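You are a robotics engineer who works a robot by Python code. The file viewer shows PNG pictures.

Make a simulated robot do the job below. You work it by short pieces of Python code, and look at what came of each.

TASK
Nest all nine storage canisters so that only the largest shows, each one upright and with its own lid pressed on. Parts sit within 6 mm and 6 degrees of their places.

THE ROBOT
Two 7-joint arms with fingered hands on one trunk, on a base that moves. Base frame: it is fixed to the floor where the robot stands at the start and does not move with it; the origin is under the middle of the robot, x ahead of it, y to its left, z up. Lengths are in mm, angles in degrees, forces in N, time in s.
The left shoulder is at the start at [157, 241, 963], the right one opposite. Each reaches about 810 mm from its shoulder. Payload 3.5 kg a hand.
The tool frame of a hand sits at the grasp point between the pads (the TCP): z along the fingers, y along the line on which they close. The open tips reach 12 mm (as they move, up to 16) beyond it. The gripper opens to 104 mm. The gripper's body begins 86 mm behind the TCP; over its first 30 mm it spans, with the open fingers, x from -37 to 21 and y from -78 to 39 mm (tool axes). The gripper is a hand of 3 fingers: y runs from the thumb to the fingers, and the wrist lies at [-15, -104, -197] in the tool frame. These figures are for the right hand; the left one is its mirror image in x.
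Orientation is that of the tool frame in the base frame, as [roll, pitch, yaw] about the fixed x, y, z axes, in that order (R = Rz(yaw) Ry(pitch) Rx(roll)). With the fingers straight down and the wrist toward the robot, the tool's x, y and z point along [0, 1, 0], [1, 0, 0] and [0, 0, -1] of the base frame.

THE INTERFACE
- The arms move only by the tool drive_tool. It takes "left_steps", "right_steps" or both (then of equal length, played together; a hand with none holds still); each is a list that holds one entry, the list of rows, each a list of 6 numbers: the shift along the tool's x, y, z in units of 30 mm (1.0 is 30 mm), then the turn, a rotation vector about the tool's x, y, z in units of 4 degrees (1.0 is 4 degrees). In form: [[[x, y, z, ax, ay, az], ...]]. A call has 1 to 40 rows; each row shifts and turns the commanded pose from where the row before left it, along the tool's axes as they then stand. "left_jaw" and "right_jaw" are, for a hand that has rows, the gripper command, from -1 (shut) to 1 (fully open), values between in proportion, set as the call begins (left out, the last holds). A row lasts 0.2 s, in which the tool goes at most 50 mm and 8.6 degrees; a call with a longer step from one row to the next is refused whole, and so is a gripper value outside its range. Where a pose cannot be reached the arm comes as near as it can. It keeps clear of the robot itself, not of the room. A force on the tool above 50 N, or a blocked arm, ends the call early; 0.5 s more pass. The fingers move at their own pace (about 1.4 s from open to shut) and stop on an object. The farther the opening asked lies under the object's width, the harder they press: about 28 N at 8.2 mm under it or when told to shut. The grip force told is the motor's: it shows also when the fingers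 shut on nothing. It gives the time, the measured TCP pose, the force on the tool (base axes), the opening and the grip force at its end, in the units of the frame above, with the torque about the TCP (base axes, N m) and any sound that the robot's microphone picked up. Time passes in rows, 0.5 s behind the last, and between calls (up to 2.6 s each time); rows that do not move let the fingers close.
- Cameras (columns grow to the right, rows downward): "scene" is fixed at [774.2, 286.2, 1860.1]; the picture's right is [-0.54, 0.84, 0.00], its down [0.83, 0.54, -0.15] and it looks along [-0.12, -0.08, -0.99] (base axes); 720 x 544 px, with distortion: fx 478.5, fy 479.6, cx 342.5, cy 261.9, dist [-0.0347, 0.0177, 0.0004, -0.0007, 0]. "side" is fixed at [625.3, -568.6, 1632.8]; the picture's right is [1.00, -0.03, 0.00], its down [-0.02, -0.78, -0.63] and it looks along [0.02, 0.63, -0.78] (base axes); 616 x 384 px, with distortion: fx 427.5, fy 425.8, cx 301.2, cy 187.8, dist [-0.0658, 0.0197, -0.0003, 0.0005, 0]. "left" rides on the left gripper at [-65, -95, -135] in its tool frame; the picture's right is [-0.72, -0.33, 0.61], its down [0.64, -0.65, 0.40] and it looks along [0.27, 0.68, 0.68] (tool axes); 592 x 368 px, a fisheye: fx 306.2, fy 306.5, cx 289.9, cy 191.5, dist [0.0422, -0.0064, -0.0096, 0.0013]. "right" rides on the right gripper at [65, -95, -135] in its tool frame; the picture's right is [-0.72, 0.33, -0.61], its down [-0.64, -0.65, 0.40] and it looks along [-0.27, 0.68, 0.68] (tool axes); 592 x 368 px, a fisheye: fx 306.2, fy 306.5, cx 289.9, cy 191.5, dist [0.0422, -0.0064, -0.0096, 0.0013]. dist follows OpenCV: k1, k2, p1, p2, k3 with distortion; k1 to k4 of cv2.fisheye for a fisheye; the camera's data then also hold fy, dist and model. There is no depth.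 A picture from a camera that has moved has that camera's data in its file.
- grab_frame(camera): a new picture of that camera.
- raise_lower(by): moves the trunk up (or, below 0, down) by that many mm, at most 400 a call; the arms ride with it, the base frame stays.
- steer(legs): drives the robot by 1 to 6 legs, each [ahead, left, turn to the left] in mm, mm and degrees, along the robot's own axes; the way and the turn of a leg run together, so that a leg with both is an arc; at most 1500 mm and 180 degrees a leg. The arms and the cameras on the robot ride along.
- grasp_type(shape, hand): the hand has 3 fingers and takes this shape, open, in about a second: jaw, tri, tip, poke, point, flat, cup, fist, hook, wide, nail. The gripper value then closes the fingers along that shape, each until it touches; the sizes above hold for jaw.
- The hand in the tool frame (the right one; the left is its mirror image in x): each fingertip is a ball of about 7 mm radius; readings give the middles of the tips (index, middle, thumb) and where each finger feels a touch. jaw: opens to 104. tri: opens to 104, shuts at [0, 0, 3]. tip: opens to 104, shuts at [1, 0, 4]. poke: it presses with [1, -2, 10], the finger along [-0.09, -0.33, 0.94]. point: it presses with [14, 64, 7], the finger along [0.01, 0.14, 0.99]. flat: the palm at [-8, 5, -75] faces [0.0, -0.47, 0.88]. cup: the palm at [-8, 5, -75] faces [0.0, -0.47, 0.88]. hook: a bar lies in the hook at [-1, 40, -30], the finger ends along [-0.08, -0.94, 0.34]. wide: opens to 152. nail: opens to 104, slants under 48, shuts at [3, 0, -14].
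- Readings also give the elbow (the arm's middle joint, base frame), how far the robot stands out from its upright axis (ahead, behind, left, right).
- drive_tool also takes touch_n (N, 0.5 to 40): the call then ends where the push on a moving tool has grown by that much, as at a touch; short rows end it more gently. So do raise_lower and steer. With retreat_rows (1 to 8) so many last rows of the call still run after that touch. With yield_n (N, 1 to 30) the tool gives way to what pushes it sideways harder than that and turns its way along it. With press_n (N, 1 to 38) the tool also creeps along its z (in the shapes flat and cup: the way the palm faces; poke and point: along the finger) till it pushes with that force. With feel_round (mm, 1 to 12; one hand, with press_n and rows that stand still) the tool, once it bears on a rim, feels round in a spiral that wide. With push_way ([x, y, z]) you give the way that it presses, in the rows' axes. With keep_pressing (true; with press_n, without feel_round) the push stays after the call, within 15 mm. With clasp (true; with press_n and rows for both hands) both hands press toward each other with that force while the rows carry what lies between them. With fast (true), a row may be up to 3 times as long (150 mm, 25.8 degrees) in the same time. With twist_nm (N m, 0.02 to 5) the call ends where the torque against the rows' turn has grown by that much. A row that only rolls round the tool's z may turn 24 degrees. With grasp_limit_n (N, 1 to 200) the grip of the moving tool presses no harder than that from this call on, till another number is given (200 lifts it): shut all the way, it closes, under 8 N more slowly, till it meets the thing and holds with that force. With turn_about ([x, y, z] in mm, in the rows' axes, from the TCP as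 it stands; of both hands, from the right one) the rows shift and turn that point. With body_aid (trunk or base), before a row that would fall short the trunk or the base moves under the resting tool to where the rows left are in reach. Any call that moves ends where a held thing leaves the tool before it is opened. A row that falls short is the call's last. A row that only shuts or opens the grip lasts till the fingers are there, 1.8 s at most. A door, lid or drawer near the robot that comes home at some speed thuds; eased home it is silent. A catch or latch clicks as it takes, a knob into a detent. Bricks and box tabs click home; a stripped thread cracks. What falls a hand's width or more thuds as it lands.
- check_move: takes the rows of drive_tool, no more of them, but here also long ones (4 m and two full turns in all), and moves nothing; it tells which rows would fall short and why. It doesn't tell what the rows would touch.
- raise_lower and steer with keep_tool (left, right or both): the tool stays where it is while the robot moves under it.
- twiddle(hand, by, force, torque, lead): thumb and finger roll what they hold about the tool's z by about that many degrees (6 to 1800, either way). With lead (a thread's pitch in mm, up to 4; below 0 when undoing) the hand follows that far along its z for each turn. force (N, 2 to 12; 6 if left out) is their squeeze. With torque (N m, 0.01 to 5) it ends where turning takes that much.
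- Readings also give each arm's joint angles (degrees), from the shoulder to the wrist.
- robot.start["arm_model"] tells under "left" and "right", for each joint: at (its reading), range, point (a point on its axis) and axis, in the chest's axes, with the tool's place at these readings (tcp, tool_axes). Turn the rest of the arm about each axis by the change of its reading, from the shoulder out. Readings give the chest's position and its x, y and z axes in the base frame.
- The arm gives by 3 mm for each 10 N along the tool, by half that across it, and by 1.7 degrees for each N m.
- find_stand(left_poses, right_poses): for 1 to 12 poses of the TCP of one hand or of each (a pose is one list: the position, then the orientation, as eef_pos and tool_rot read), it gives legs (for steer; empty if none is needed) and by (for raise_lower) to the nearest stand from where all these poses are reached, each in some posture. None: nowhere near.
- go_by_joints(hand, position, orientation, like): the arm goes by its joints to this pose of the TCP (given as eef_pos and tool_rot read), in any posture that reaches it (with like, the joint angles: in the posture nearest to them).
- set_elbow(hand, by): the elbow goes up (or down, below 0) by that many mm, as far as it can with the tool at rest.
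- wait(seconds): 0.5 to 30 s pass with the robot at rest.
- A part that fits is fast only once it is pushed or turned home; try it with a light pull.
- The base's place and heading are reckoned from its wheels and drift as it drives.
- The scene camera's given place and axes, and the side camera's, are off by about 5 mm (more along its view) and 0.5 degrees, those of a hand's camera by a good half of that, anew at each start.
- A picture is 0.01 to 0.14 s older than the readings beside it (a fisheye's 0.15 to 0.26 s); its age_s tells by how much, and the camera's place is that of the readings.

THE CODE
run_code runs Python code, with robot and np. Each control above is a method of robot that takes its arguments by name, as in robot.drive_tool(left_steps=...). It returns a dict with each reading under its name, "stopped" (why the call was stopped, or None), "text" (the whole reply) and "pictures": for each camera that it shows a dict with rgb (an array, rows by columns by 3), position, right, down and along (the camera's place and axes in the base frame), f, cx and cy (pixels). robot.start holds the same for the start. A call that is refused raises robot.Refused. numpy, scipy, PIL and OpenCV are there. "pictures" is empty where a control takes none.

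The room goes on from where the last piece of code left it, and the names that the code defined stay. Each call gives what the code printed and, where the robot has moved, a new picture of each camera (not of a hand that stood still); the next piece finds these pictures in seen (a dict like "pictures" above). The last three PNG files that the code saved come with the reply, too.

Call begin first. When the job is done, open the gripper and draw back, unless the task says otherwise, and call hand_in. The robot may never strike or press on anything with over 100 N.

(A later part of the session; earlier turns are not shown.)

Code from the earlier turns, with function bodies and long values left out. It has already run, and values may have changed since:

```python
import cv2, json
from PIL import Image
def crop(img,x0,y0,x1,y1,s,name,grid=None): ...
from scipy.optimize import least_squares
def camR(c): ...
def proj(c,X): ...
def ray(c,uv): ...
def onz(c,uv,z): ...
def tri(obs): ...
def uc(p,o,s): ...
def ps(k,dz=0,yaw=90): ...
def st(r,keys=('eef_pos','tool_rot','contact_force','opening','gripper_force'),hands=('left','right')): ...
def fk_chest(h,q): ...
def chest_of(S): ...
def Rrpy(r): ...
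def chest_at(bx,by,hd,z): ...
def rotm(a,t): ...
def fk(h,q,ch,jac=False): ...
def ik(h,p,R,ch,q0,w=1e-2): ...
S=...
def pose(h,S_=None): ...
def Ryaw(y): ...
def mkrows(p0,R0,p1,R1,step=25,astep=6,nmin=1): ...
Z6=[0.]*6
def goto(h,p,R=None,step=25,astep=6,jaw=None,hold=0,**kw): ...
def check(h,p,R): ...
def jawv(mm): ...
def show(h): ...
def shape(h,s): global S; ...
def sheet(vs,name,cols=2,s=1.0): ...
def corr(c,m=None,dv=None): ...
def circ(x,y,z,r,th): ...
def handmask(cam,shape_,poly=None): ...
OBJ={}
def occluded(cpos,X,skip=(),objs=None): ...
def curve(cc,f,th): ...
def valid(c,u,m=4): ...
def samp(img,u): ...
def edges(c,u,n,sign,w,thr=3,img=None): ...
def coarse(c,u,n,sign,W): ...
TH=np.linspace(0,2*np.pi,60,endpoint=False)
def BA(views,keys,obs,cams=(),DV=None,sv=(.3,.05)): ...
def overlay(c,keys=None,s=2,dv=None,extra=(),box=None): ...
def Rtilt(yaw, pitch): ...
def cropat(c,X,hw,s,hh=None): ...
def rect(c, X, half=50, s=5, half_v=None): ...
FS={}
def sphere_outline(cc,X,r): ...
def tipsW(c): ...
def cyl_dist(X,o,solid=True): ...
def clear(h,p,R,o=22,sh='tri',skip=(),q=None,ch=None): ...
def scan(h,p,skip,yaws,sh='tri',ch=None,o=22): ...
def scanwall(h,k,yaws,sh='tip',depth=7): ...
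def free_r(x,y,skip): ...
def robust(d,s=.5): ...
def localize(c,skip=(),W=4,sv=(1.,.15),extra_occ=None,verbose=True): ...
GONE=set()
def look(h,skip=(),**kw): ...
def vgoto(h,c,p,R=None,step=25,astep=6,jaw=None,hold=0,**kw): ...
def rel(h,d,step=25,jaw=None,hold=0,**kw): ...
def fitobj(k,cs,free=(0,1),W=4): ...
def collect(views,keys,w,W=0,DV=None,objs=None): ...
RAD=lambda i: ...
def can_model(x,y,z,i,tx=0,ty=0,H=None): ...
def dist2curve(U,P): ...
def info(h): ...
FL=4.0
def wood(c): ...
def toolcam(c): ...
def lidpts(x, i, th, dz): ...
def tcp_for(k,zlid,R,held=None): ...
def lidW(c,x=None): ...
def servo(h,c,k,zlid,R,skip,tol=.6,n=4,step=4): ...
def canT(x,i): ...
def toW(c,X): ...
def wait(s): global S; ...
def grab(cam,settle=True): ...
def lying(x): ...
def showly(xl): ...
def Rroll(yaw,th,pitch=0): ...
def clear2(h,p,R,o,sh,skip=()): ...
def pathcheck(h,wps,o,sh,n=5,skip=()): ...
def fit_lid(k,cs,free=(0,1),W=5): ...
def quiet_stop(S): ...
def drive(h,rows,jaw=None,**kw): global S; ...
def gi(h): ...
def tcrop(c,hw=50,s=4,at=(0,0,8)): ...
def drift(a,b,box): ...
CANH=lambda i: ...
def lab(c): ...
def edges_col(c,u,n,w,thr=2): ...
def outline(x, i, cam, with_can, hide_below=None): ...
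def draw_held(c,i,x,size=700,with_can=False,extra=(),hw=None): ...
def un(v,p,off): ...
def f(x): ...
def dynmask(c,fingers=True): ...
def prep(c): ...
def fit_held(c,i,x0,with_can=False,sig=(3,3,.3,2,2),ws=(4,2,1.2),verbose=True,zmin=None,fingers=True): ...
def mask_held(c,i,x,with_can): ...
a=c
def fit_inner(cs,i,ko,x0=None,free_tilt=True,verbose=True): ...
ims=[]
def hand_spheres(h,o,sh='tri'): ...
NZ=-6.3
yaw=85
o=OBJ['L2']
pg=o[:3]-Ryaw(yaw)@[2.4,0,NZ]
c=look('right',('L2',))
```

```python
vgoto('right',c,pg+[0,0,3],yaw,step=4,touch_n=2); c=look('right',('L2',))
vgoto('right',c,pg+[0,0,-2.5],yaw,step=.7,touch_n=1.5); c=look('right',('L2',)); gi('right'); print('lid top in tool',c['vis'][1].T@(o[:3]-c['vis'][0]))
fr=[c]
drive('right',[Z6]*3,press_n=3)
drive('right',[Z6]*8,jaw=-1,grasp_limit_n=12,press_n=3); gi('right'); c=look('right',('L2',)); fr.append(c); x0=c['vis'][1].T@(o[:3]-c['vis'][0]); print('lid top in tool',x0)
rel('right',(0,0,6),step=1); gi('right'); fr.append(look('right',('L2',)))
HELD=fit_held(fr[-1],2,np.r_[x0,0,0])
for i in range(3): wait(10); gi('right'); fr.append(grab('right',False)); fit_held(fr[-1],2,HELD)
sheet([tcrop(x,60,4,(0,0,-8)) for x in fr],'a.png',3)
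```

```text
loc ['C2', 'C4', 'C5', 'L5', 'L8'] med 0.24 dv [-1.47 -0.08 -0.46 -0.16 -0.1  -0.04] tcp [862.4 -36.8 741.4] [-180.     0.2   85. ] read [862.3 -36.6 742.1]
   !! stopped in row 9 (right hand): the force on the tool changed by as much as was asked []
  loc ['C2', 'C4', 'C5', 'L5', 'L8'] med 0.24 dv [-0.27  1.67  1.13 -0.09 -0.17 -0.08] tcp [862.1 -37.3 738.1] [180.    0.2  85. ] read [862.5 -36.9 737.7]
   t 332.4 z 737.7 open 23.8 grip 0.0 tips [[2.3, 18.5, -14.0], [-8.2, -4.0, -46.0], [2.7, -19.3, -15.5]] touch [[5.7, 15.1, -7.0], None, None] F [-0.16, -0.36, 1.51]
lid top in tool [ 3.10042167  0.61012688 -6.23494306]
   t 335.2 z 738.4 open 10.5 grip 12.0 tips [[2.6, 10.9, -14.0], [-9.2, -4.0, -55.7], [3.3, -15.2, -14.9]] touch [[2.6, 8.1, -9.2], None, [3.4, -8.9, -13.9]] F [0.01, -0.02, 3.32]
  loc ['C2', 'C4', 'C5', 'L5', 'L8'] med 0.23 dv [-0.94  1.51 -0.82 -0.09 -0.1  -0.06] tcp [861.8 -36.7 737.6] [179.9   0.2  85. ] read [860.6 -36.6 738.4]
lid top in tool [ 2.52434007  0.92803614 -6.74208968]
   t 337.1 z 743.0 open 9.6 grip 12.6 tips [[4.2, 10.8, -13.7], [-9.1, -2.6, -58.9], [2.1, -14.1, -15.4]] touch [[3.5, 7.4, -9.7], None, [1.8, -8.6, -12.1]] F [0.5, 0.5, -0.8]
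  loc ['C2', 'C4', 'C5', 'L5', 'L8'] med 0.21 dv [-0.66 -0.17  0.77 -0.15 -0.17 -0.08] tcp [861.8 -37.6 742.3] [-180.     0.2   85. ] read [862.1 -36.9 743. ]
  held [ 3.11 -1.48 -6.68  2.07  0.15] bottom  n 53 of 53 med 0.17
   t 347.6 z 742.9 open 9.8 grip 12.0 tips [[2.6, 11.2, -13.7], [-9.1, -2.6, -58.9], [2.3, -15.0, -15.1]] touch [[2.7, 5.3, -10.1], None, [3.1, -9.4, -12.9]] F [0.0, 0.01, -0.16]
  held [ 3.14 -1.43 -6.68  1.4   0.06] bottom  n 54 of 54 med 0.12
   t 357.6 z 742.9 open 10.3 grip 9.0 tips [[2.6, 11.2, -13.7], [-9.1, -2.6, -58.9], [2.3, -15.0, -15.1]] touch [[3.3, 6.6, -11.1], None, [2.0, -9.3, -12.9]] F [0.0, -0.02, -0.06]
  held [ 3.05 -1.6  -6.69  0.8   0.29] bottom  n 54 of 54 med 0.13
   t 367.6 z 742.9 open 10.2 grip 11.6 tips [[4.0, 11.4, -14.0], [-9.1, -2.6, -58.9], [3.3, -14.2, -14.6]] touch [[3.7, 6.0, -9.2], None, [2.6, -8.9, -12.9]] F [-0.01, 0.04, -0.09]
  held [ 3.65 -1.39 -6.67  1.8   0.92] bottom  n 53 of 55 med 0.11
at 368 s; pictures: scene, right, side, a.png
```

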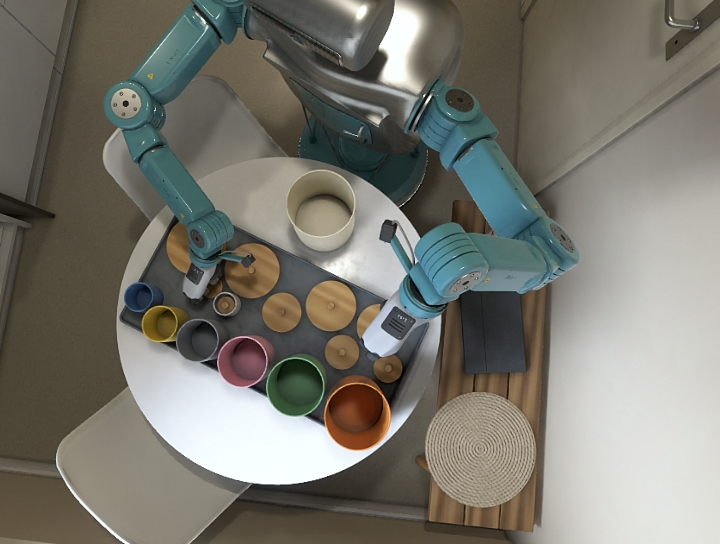

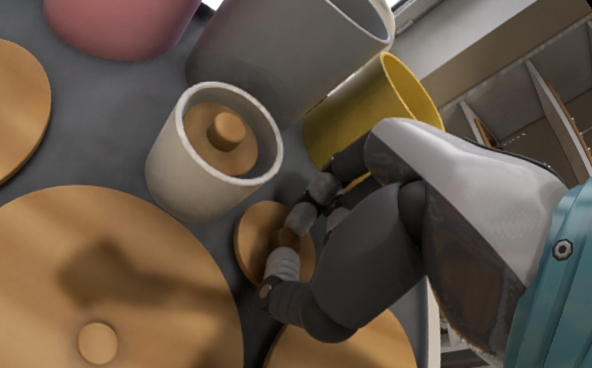

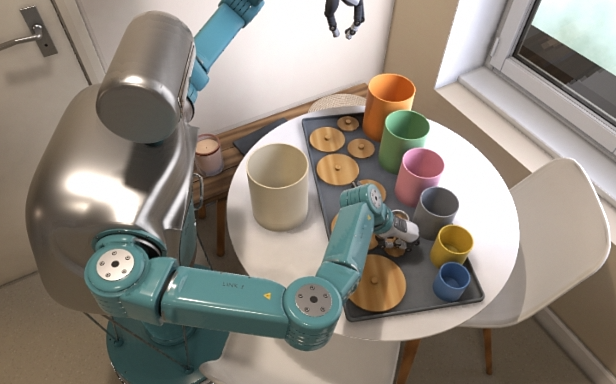

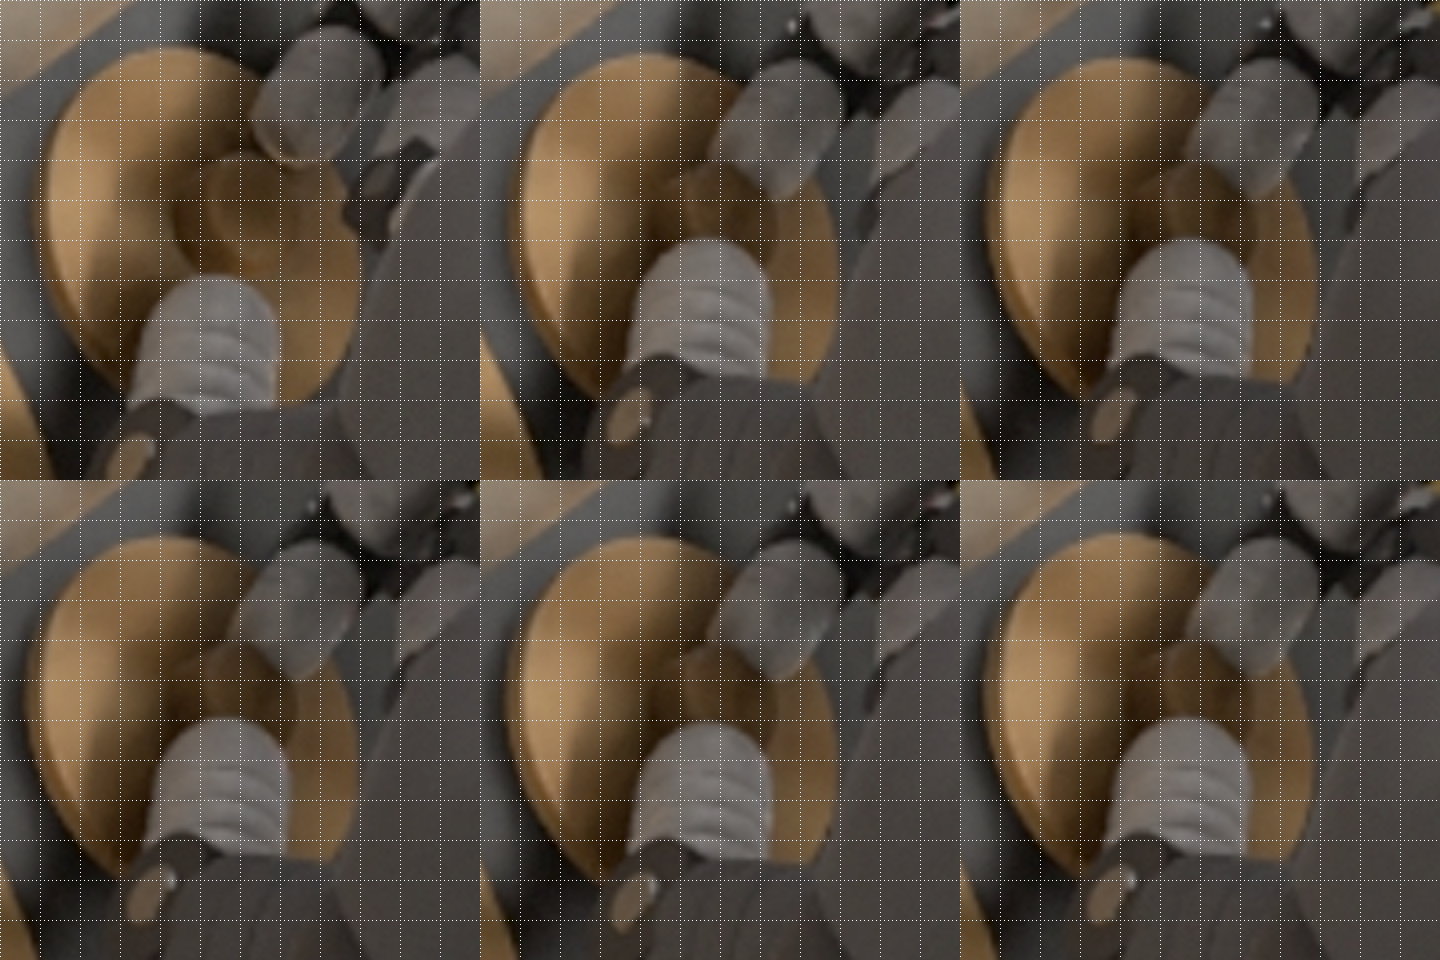

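```python
GONE.add('L2')
goto('right',(884,-72,744),50,step=8,astep=5); fr=[grab('right')]; HELD=fit_held(fr[-1],2,HELD)
for rep in range(6):
    p0,R0=pose('right'); rows=[]; p,R=p0,R0
    for d,y in [((0,0,8),50),((4,-14,8),25),((4,-14,0),25),((0,0,0),50)]*2:
        rows+=mkrows(p,R,p0+d,Ryaw(y),14,8)+[Z6]; p,R=p0+d,Ryaw(y)
    drive('right',rows); gi('right'); stp=S['stopped']; fr.append(grab('right')); fit_held(fr[-1],2,HELD)
    if stp: break
sheet([tcrop(x,60,3,(0,0,-8)) for x in fr],'a.png',4)
```

```text
held [ 3.93 -1.38 -6.69  2.81  0.98] bottom  n 53 of 53 med 0.13
   t 375.9 z 743.5 open 10.1 grip 11.9 tips [[4.0, 11.4, -14.0], [-9.1, -2.6, -58.9], [3.3, -14.2, -14.6]] touch [[3.8, 6.1, -10.1], None, [2.3, -8.7, -12.8]] F [-0.6, -0.8, 0.4]
  held [ 3.96 -1.46 -6.7   2.76  1.22] bottom  n 54 of 54 med 0.11
   t 382.4 z 743.3 open 10.2 grip 12.0 tips [[2.8, 11.3, -14.1], [-9.1, -2.6, -58.9], [3.3, -14.2, -14.6]] touch [[4.2, 6.2, -9.9], None, [2.7, -8.8, -11.5]] F [0.8, 0.6, -0.7]
  held [ 4.03 -1.44 -6.71  2.2   0.94] bottom  n 54 of 54 med 0.09
   t 388.8 z 742.9 open 10.3 grip 12.0 tips [[2.8, 11.3, -14.1], [-9.1, -2.6, -58.9], [3.3, -14.2, -14.6]] touch [[4.3, 5.3, -10.0], None, [3.1, -9.1, -12.4]] F [0.8, 0.1, -0.1]
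  held [ 4.3  -1.43 -6.7   2.13  0.94] bottom  n 55 of 55 med 0.08
   t 395.4 z 743.1 open 10.3 grip 5.1 tips [[2.8, 11.3, -14.1], [-9.3, -3.1, -58.9], [1.9, -15.1, -14.8]] touch [[4.4, 5.6, -13.1], None, [2.6, -8.7, -13.7]] F [-0.9, -0.2, 0.4]
  held [ 4.48 -1.67 -6.71  2.07  0.82] bottom  n 56 of 56 med 0.09
   t 401.6 z 743.4 open 10.2 grip 6.1 tips [[2.8, 11.3, -14.1], [-9.3, -3.1, -58.9], [3.2, -14.9, -15.2]] touch [[4.0, 6.1, -12.9], None, [2.9, -8.3, -13.7]] F [-0.1, 0.0, 0.0]
  held [ 4.73 -1.59 -6.71  2.1   0.87] bottom  n 56 of 56 med 0.11
   t 408.1 z 742.6 open 10.0 grip 5.3 tips [[4.6, 11.1, -14.1], [-9.3, -3.1, -58.9], [2.4, -14.3, -15.7]] touch [[5.8, 7.2, -14.0], None, [2.4, -9.1, -13.5]] F [0.3, -0.7, 0.3]
  held [ 5.18 -1.36 -6.68  3.19  1.16] bottom  n 58 of 58 med 0.08
at 409 s; pictures: scene, right, side, a.png
```

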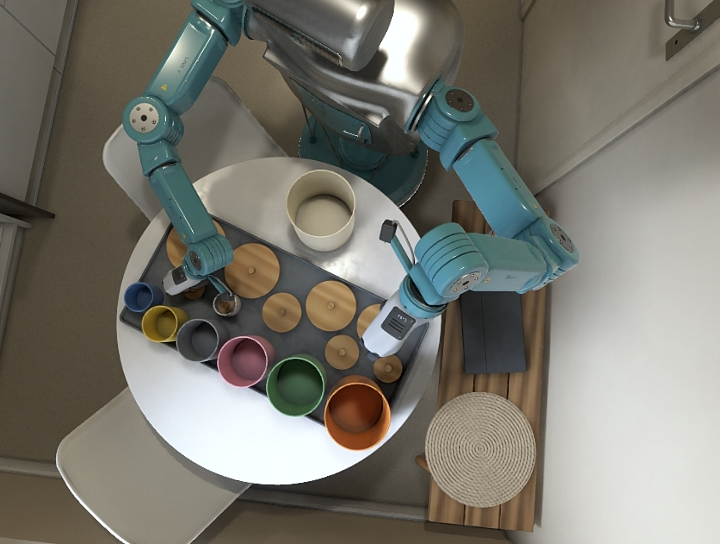

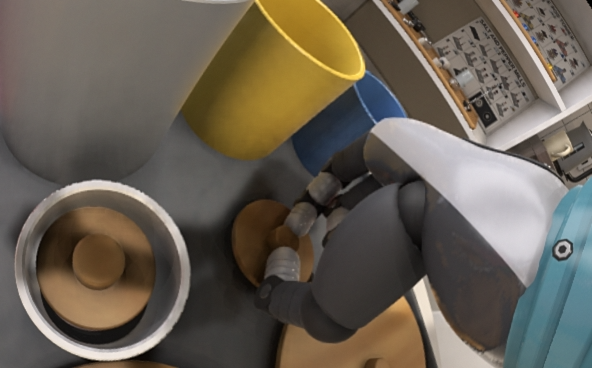

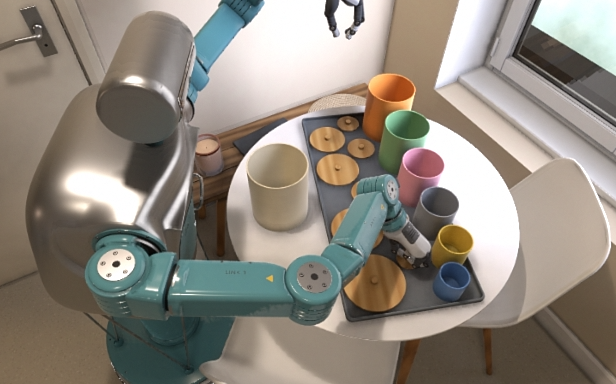

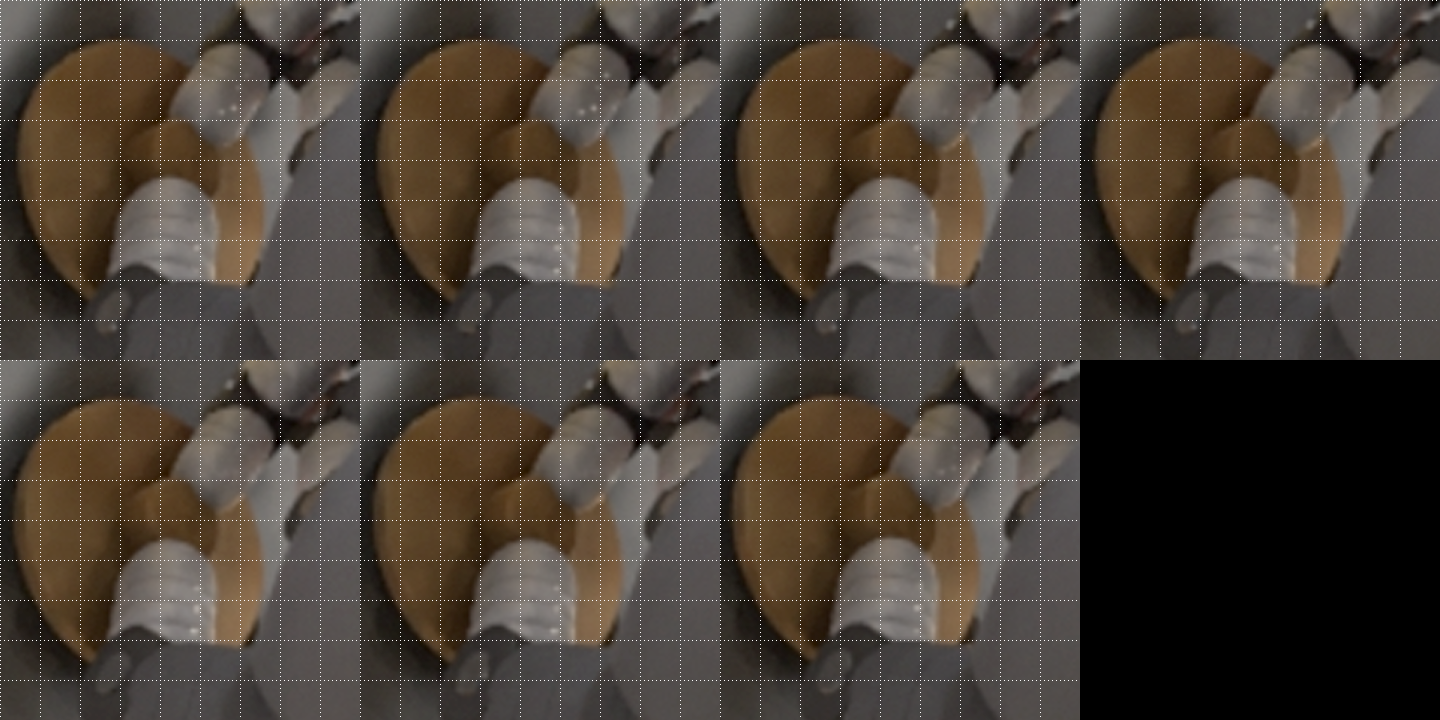

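```python
c=look('right'); HELD=fit_held(c,2,HELD)
rel('right',(0,0,-8),step=1,touch_n=1.5); c=look('right'); OBJ['L2'][:2]=lidW(c)[:2]; GONE.discard('L2')
drive('right',[Z6]*3,jaw=jawv(24)); rel('right',(0,0,45),step=10)
NX=2.1
def SG(h): return 1 if h=='right' else -1
def pick_knob(h,k,yaw,c=None,force=12,nx=None,lift=6,with_can=False,refit=True):
    global HELD
    i=int(k[1]); nx=NX if nx is None else nx; R=Ryaw(yaw)
    if refit:
        c=c or look(h,(k,)); fit_lid(k,[c],W=4)
    o=OBJ[k]; pg=o[:3]-R@[SG(h)*nx,-.5,NZ]
    vgoto(h,c,pg+[0,0,14],R,step=10,touch_n=2,jaw=jawv(24)); assert not S['stopped']; c=look(h,(k,),verbose=False)
    for it in range(4):
        vgoto(h,c,pg+[0,0,2.5],R,step=4,touch_n=2); stp=S['stopped']; c=look(h,(k,),verbose=False); e=R.T@(c['vis'][0]-pg); print('  pre',e.round(2))
        if abs(e[0])<.5 and abs(e[1])<1.3: break
    vgoto(h,c,pg+[0,0,-2.5],R,step=.8,touch_n=1.5); c=look(h,(k,),verbose=False); x0=c['vis'][1].T@(o[:3]-c['vis'][0]); print('  touch: lid in tool',x0.round(2))
    if abs(x0[0]-SG(h)*nx)>.7:
        drive(h,[[float((x0[0]-SG(h)*nx)/30),0,-.02,0,0,0]]); c=look(h,(k,),verbose=False); x0=c['vis'][1].T@(o[:3]-c['vis'][0]); print('  shifted: lid in tool',x0.round(2))
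    assert x0[2]<NZ+1.8,'not down on the lid'
    drive(h,[Z6]*3,press_n=3)
    drive(h,[Z6]*5,jaw=-1,grasp_limit_n=force,press_n=3); gi(h); c=look(h,(k,),verbose=False); x0=c['vis'][1].T@(o[:3]-c['vis'][0])
    GONE.add(k)
    if with_can: GONE.add('C%d'%i)
    rel(h,(0,0,lift),step=1.5); c=look(h,verbose=False); gi(h)
    HELD=fit_held(c,i,np.r_[x0[0],x0[1]-.8,x0[2],0,0],with_can); return c
c=look('right',('L2',)); fit_lid('L2',[c],W=5)
print(scan('right',OBJ['L2'][:3]+[0,0,NZ],('C1',),range(20,190,15),'nail',o=24))
```

```text
loc ['C2', 'C3', 'C4'] med 0.29 dv [-1.01 -0.25  0.74 -0.17 -0.13  0.01] tcp [884.3 -72.  742.3] [179.9   0.1  50. ] read [884.  -71.  742.6]
  held [ 5.16 -1.39 -6.69  3.09  1.08] bottom  n 58 of 58 med 0.07
   !! stopped in row 8 (right hand): the force on the tool changed by as much as was asked []
  loc ['C2', 'C3', 'C4'] med 0.2 dv [-0.66 -0.06  0.06 -0.19 -0.15  0.02] tcp [884.9 -71.5 738.2] [180.    0.1  50. ] read [884.4 -71.8 738.4]
  loc ['C2', 'C3', 'C4', 'C5'] med 0.24 dv [-0.62  0.89  0.09 -0.19 -0.09  0.  ] tcp [885.6 -71.4 783.1] [-180.    0.   50.] read [884.2 -71.7 783.6]
  fit L2 [887.93 -66.85 744.37  26.21] was [887.13 -66.59 744.37] n 38 med 0.1
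20:11C2 35:14C3 50:11C4 65:1C4 80:-5C4 95:-3C4 110:6C4 125:17C4 140:19C5 155:14C2 170:6C2 185:5C2
at 415 s; pictures: scene, right, side
```

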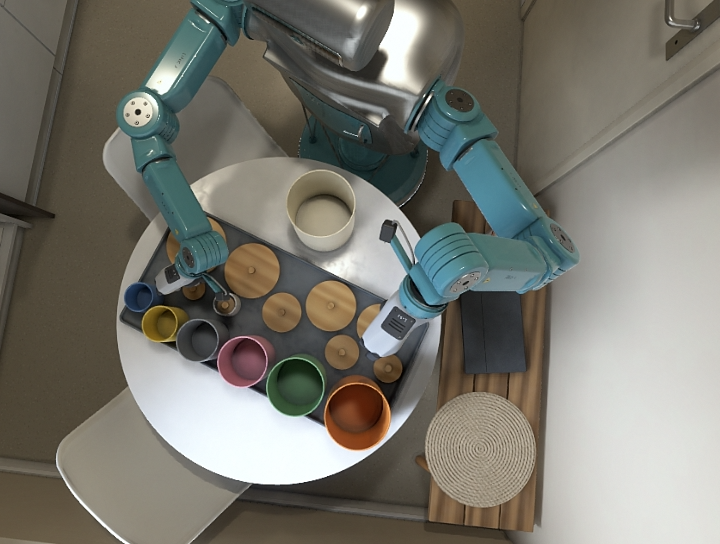

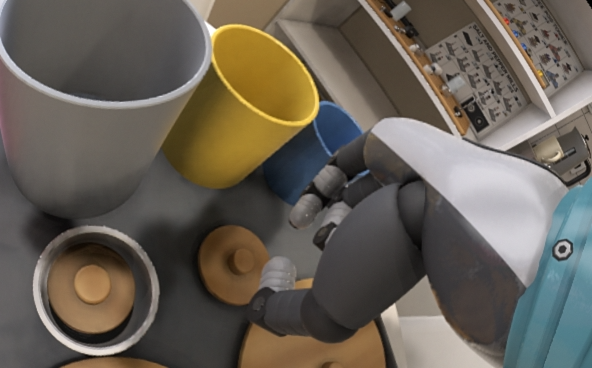

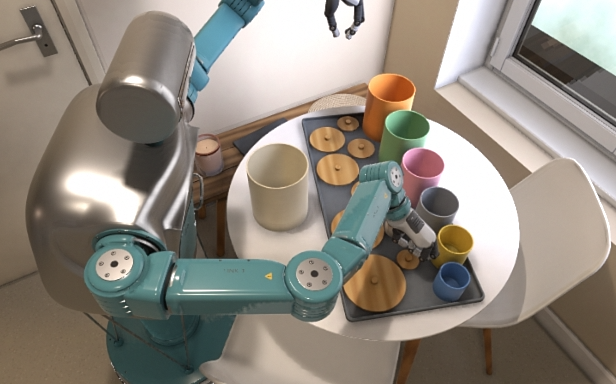

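```python
o=OBJ['L2']
wps=[((880,-75,815),50),((o[0],o[1],815),140),((o[0],o[1],785),140)]
m,ok=pathcheck('right',wps,24,'nail'); assert ok and m>4
for p,R in wps: goto('right',p,R)
c=look('right',('L2',)); c_=fitobj('C2',[c])
c=pick_knob('right','L2',140,c)
def lid_over(h,i,yaw,wps=(),tol=.6):
    global HELD
    k='C%d'%i; o=OBJ[k]
    for p,R in wps:
        goto(h,p,R,step=20); assert not S['stopped']
    goto(h,tcp_for(k,o[2]+FL+22,yaw),yaw,step=15); assert not S['stopped']
    c=look(h,(k,),verbose=False); HELD=fit_held(c,i,HELD); mask_held(c,i,HELD,False); fitobj(k,[c],W=0); a=draw_held(c,i,HELD,700,False,[circ(*o[:3],o[4],TH)])
    Rl=Ryaw(yaw)@cv2.Rodrigues(np.radians([HELD[3],HELD[4],0.]))[0].T if np.hypot(*HELD[3:])>1.5 else Ryaw(yaw)
    c=servo(h,c,k,o[2]+FL+7,Rl,(k,),tol=tol,step=5); gi(h)
    sheet([a,draw_held(c,i,HELD,700,False,[circ(*o[:3],o[4],TH)])],'a.png'); return c,Rl
p0=pose('right')[0]
c,Rl=lid_over('right',2,165,[(np.r_[p0[:2],806],140)])
```

```text
[((19.1, 'C4', 0), 0), ((18.9, 'C4', 0), 0), ((19.0, 'C5', 0), 0)] ['every row is in reach']
  loc ['C2', 'C3', 'C5', 'C6', 'L5', 'L8', 'L9'] med 0.19 dv [-1.21  0.41  0.1   0.07  0.02 -0.04] tcp [886.3 -69.3 784. ] [-179.9   -0.2  139.9] read [888.2 -68.3 784.5]
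  fit C2 [872.72  24.07 782.67  23.47  26.2 ] was [872.7   23.9  782.67] n 120 med 0.18
  fit L2 [887.25 -67.38 744.37  26.21] was [887.93 -66.85 744.37] n 39 med 0.08
  pre [-0.49  0.81 -2.92]
   !! stopped in row 7 (right hand): the force on the tool changed by as much as was asked []
  touch: lid in tool [ 1.83 -0.96 -7.  ]
   t 429.2 z 737.3 open 10.7 grip 12.1 tips [[2.6, 10.7, -13.5], [-9.3, -4.3, -53.0], [3.5, -15.5, -15.0]] touch [[3.4, 7.2, -10.1], None, [2.2, -9.0, -12.3]] F [-0.26, -0.05, 3.41]
   t 431.5 z 740.5 open 11.1 grip 7.5 tips [[2.9, 12.3, -14.4], [-9.1, -2.4, -59.3], [2.1, -13.9, -15.0]] touch [[3.1, 6.2, -10.6], None, [2.2, -9.3, -13.4]] F [0.14, 0.05, -0.44]
  held [ 2.24 -1.08 -7.18  2.14  0.38] bottom  n 53 of 53 med 0.15
  held [ 2.3  -1.28 -7.17  2.18  0.42] bottom  n 53 of 53 med 0.06
  fit C2 [872.33  23.92 782.67  23.47  26.2 ] was [872.7   23.9  782.67] n 35 med 0.24
  err [-0.62  0.1   0.51] rot [178.23   0.34 165.07] F [-0.04, 0.19, -0.61]
  err [ 0.06  0.26 -0.33] rot [177.55   0.28 165.09] F [0.12, -0.09, -0.14]
   t 437.7 z 786.2 open 11.1 grip 7.7 tips [[2.9, 12.3, -14.4], [-9.1, -2.4, -59.3], [2.1, -13.9, -15.0]] touch [[3.2, 7.3, -11.0], None, [2.7, -8.8, -12.5]] F [0.12, -0.09, -0.14]
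at 438 s; pictures: scene, right, side, a.png
```

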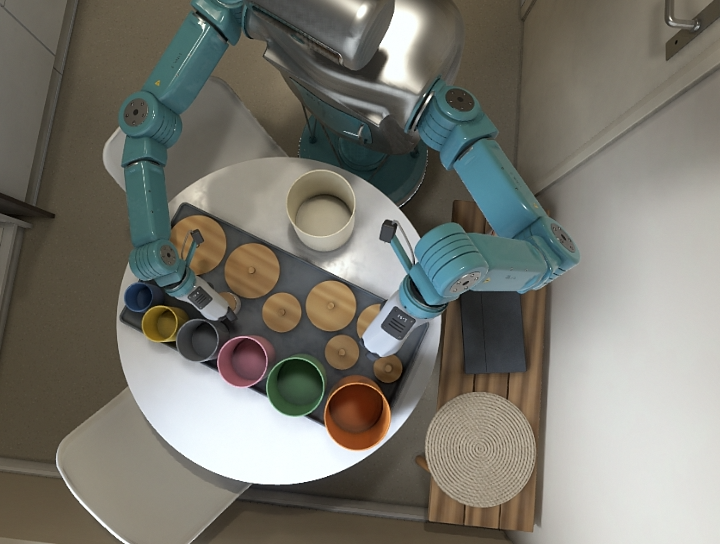

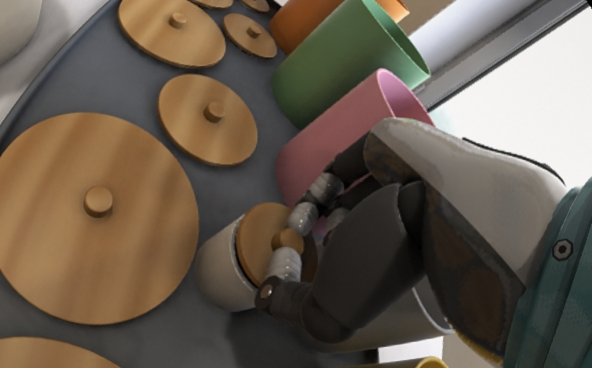

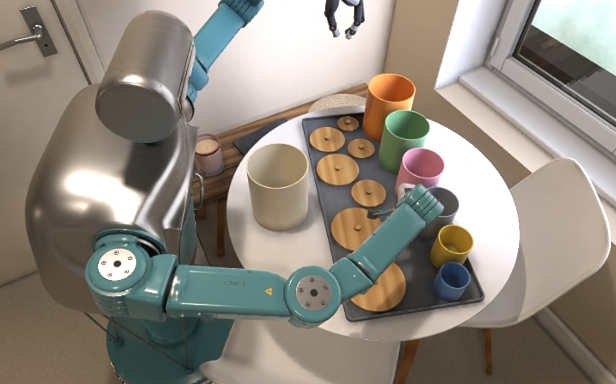

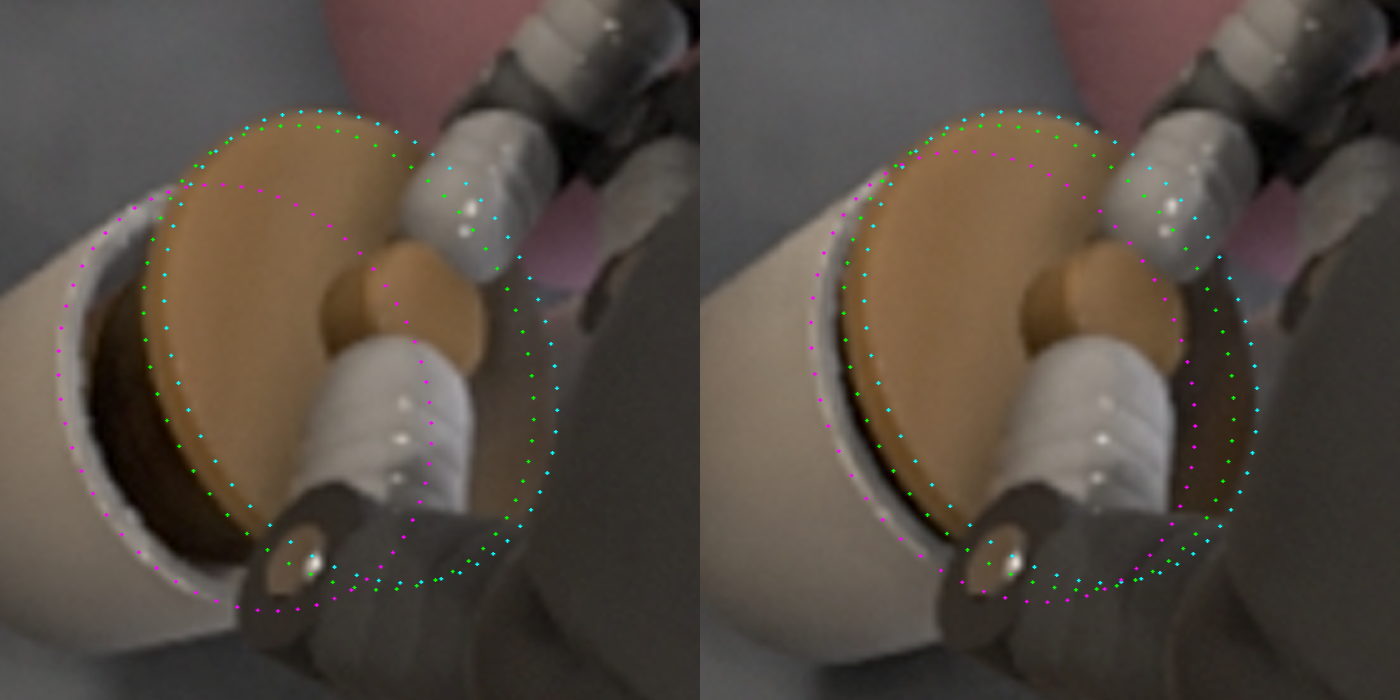

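```python
def seat(h,c,i,Rl,force=15):
    k='C%d'%i; o=OBJ[k]
    vgoto(h,c,tcp_for(k,o[2]+FL-1.5,Rl),Rl,step=.8,touch_n=2); c=look(h,(k,),verbose=False); e=lidW(c)-o[:3]; print('  touch: lid-rim',e.round(2)); gi(h); a=c
    if e[2]<FL+2.6:
        drive(h,[Z6]*10,press_n=force); snap='snap' in S['text']; gi(h); c=look(h,(k,),verbose=False); print('  pressed: lid-rim',(lidW(c)-o[:3]).round(2),'snap',snap)
    sheet([draw_held(v,i,HELD,700,False,[circ(*o[:3],o[4],TH)]) for v in (a,c)],'a.png'); return c
c=seat('right',c,2,Rl)
```

```text
!! stopped in row 11 (right hand): the force on the tool changed by as much as was asked []
  touch: lid-rim [-0.68 -0.94  5.35]
   t 441.1 z 781.8 open 10.3 grip 9.1 tips [[3.2, 10.7, -14.3], [-9.1, -2.4, -59.3], [2.1, -13.9, -15.0]] touch [[4.9, 7.1, -10.6], None, [2.7, -10.1, -12.0]] F [-0.18, 0.05, 1.57]
   !!  ['heard: snap']
   t 443.2 z 779.9 open 11.6 grip 12.4 tips [[3.7, 12.7, -14.0], [-9.1, -2.4, -59.3], [2.2, -13.5, -16.0]] touch [[3.0, 6.7, -9.5], None, [2.0, -11.5, -9.8]] F [-1.33, -2.3, 12.71]
  pressed: lid-rim [-0.23 -0.52  4.3 ] snap True
at 444 s; pictures: scene, right, side, a.png
```

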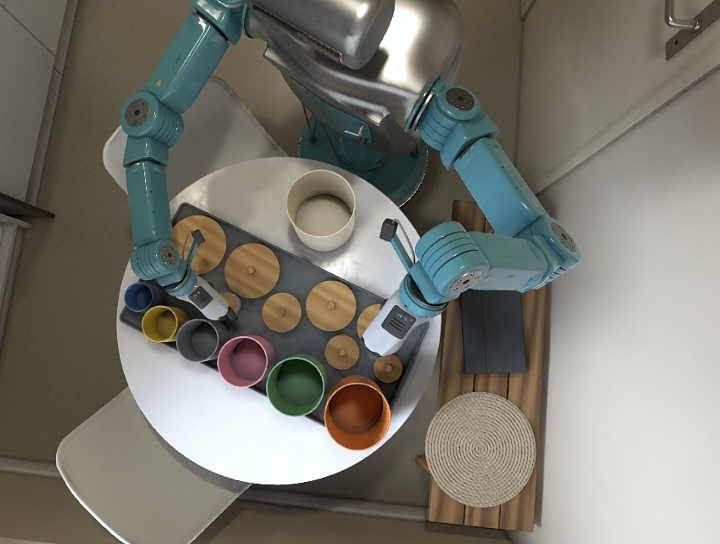

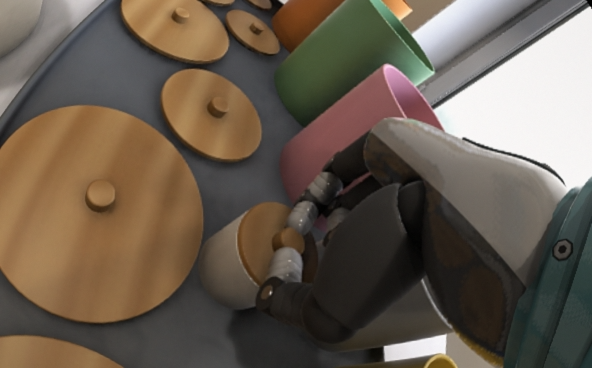

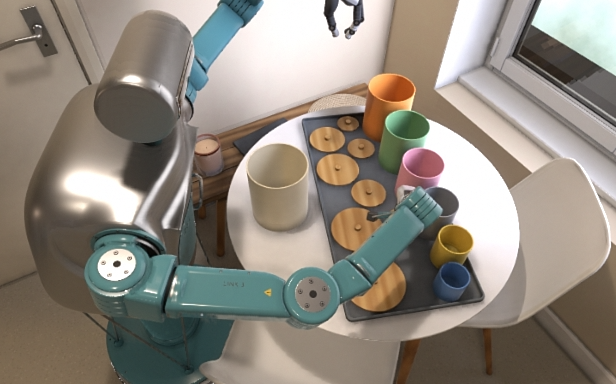

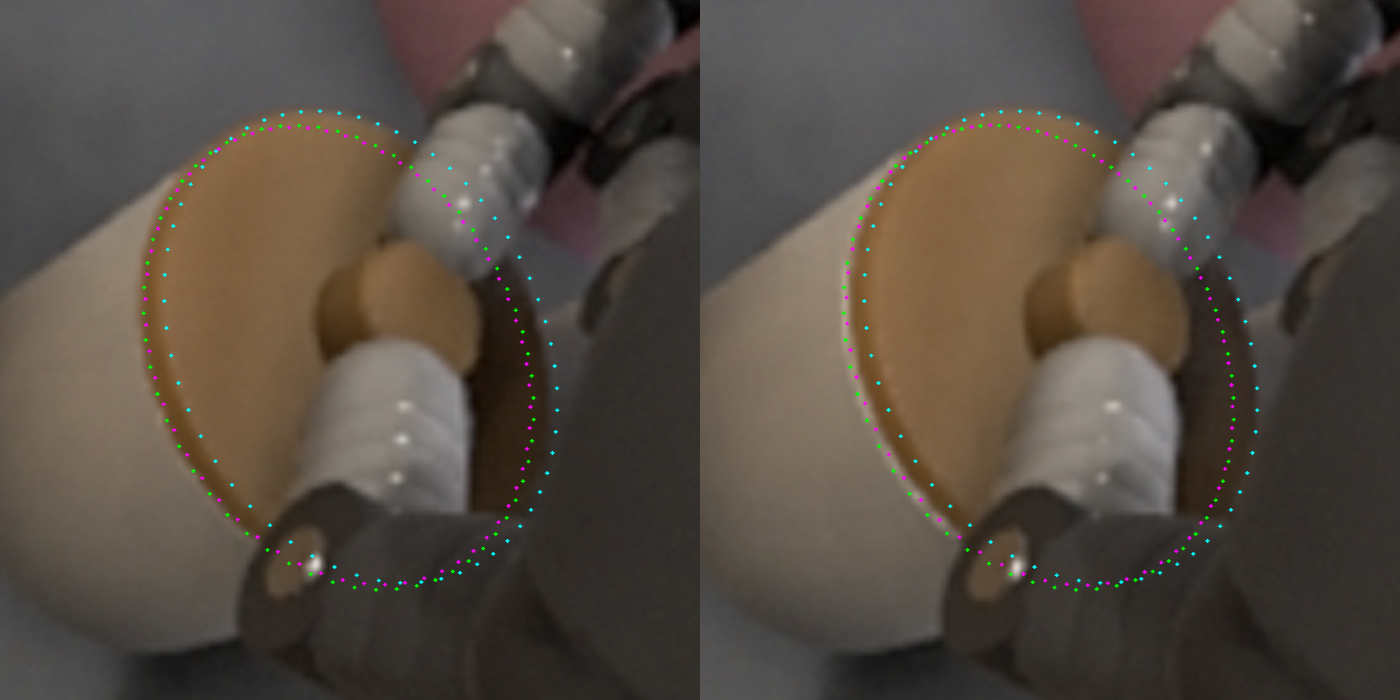

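```python
def letgo(h,o=24,up=35):
    F=S.get(h+'_mean force') or S[h+'_contact_force']
    if F[2]>3: rel(h,(0,0,F[2]*.33),step=2); print('  unloaded to',S[h+'_contact_force'])
    drive(h,[Z6]*3,jaw=jawv(o)); rel(h,(0,0,4),step=2); rel(h,(0,0,up-4),step=10)
def lidded(i): o=OBJ['C%d'%i]; OBJ['L%d'%i]=np.array([o[0],o[1],o[2]+FL,RAD(i)]); GONE.discard('L%d'%i); GONE.add('C%d'%i)
letgo('right'); lidded(2)
c=look('right',('L2',)); print(fitobj('L2',[c]))
c=pick_knob('right','L2',165,c,with_can=True,refit=False)
fr=[c]
for i in range(2): wait(3); gi('right'); fr.append(grab('right',False)); fit_held(fr[-1],2,HELD,True)
sheet([draw_held(v,2,HELD,500,True) for v in fr],'a.png',3)
print(scan('right',OBJ['C3'][:3]+[0,0,NZ-2],('C1','C2','C3'),range(30,150,15),'nail'))
```

```text
unloaded to [-0.9, -1.1, 5.1]
  loc ['C6', 'C7', 'C8', 'L3', 'L4', 'L5', 'L6', 'L7', 'L8'] med 0.13 dv [-0.2   0.35 -0.84  0.05  0.05 -0.17] tcp [875.3  23.7 810.6] [177.5   0.3 165.1] read [876.1  25.2 811.5]
  fit L2 [872.92  23.94 786.67  26.3 ] was [872.7   23.9  786.67] n 39 med 0.14
[872.92379817  23.94253954 786.66738993  26.3       ]
  pre [-0.29  0.72 -2.2 ]
   !! stopped in row 6 (right hand): the force on the tool changed by as much as was asked []
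  touch: lid in tool [ 2.9  -0.46 -5.63]
  shifted: lid in tool [ 1.55 -0.09 -5.65]
   t 458.1 z 782.4 open 9.2 grip 12.4 tips [[3.7, 9.9, -12.9], [-9.2, -2.2, -50.9], [3.0, -16.4, -15.0]] touch [[4.2, 6.5, -8.1], None, [4.1, -10.3, -11.5]] F [0.1, 0.0, 3.27]
   t 460.4 z 784.6 open 8.1 grip 11.9 tips [[4.9, 11.0, -13.0], [-7.9, -2.0, -58.6], [2.3, -14.2, -15.3]] touch [[4.2, 5.5, -9.9], None, [4.0, -10.3, -10.6]] F [-0.15, 0.22, -0.32]
  held [ 2.92 -1.31 -5.27  3.8   1.67] bottom [ 4.4 -4.6 44.9] n 123 of 126 med 0.13
   t 463.4 z 784.5 open 8.3 grip 12.3 tips [[4.5, 10.1, -13.3], [-7.8, -2.1, -58.8], [4.3, -14.9, -14.9]] touch [[3.6, 5.9, -9.3], None, [4.0, -10.2, -11.4]] F [0.0, -0.07, -0.49]
  held [ 3.11 -1.45 -5.29  3.43  1.57] bottom [ 4.5 -4.5 44.9] n 122 of 124 med 0.14
   t 466.4 z 784.5 open 8.7 grip 11.8 tips [[3.0, 10.1, -13.0], [-7.8, -2.1, -58.8], [4.3, -14.9, -14.9]] touch [[3.2, 6.0, -8.7], None, [2.7, -9.3, -10.8]] F [0.0, 0.17, -0.62]
  held [ 2.45 -1.45 -5.33  3.14  0.46] bottom [ 2.9 -4.2 44.9] n 116 of 121 med 0.11
30:X(2)10C4 45:21C4 60:30C4 75:35C4 90:30C4 105:18C4 120:7C4 135:-3C4
at 466 s; pictures: scene, right, side, a.png
```

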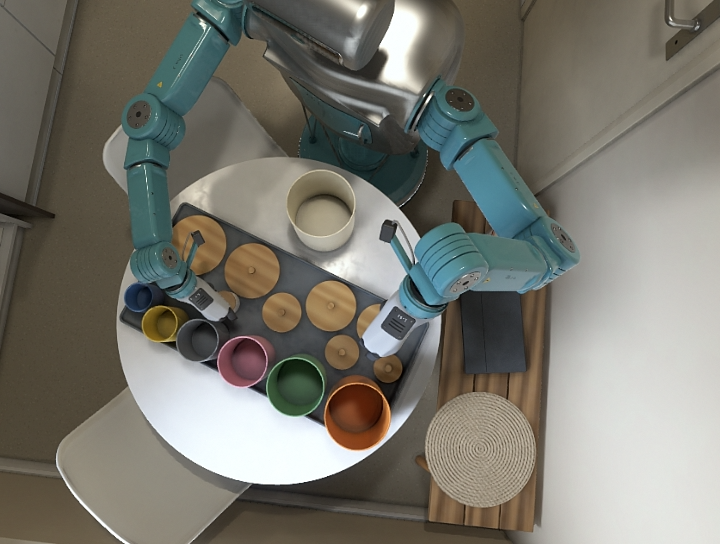

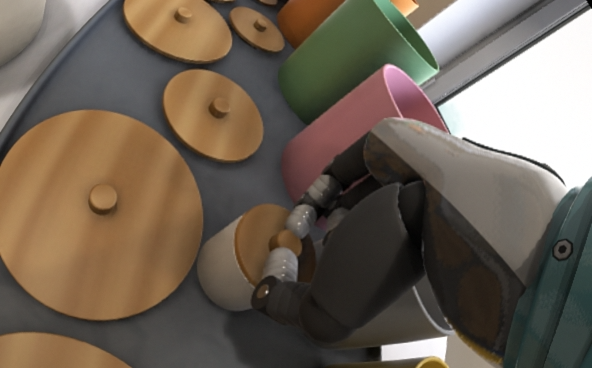

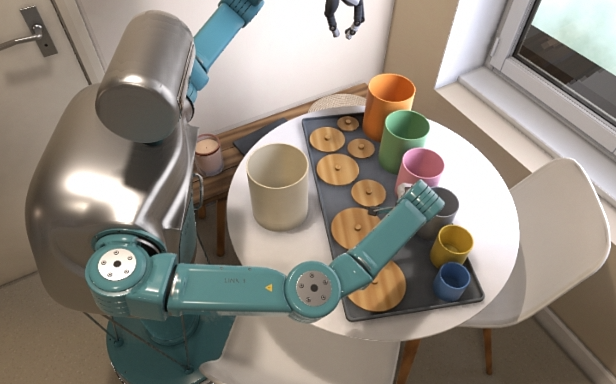

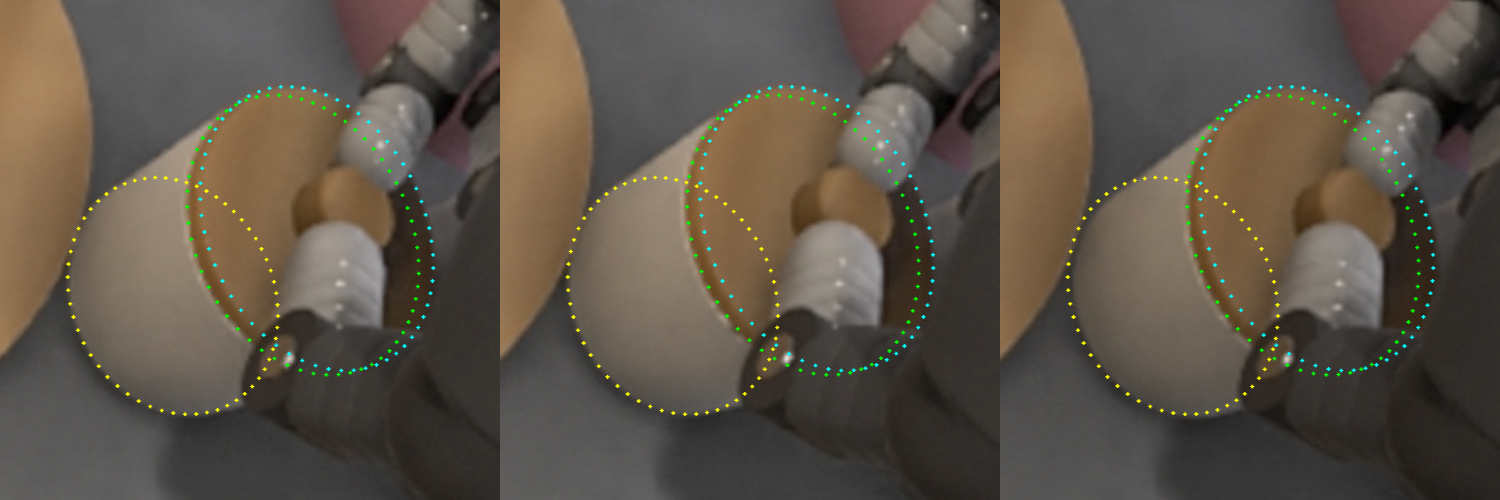

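```python
def level(yaw,x=None): x=HELD if x is None else x; return Ryaw(yaw)@cv2.Rodrigues(np.radians([x[3],x[4],0.]))[0].T
def tcp_at(xyz,R): return np.array(xyz,float)-R@HELD[:3]
def multi(h,wps,step=14,astep=6,**kw):
    p0,R0=pose(h); rows=[]
    for p,R in wps:
        R=Ryaw(R) if np.isscalar(R) else R; p=np.array(p,float); rows+=mkrows(p0,R0,p,R,step,astep); p0,R0=p,R
    assert len(rows)<=40,len(rows)
    return drive(h,rows,**kw)
HELD=fit_held(fr[-1],2,HELD,True); H2=FL+CANH(2); o=OBJ['C3']; yaw=75
W=[((872,22,760+H2),165),((870,-50,762+H2),115),((890,-120,775+H2),yaw),((895,-125,o[2]+9+H2),yaw),((o[0],o[1],o[2]+9+H2),yaw)]
wps=[(tcp_at(p,level(y)),level(y)) for p,y in W]
m,ok=pathcheck('right',wps,12,'nail',n=3); assert ok and m>8
multi('right',wps); gi('right'); assert not S['stopped']
c=look('right',('C3',)); HELD=fit_held(c,2,HELD,True); mask_held(c,2,HELD,True); fitobj('C3',[c],W=0)
def botW(c,i): return c['vis'][0]+c['vis'][1]@lidpts(HELD,i,TH,FL+CANH(i)).mean(0)
print('top',lidW(c)-o[:3],'bottom',botW(c,2)-o[:3])
Image.fromarray(draw_held(c,2,HELD,800,True,[circ(*o[:3],o[4],TH)],hw=90)).save('a.png')
```

```text
held [ 2.45 -1.45 -5.33  3.14  0.46] bottom [ 2.9 -4.2 44.9] n 116 of 121 med 0.11
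[((20.8, 'C5', 0), 0), ((14.7, 'C5', 0), 0), ((28.5, 'C4', 0), 0), ((42.2, 'C3', 0), 0), ((59.6, 'C4', 0), 0)] ['every row is in reach']
   t 472.2 z 857.6 open 8.0 grip 12.2 tips [[3.0, 10.1, -13.0], [-7.8, -2.1, -58.8], [1.8, -14.7, -13.6]] touch [[2.9, 4.8, -9.5], None, [2.5, -9.9, -11.6]] F [0.6, -0.1, 0.0]
  loc ['C4'] med 0.21 dv [ 0.92  0.81 -0.88  0.03 -0.04  0.02] tcp [ 965.5 -145.2  857.6] [177.    0.3  74.9] read [ 966.1 -144.4  857.2]
  held [ 2.23 -1.84 -5.41  3.3   0.5 ] bottom [ 2.7 -4.7 44.9] n 125 of 125 med 0.19
  fit C3 [ 965.15 -142.53  801.12   30.09   32.73] was [ 965.11 -142.03  801.12] n 42 med 0.2
top [-1.05324185 -0.41384747 61.79511024] bottom [-1.27037818 -0.20478355 11.44601249]
at 473 s; pictures: scene, right, side, a.png
```

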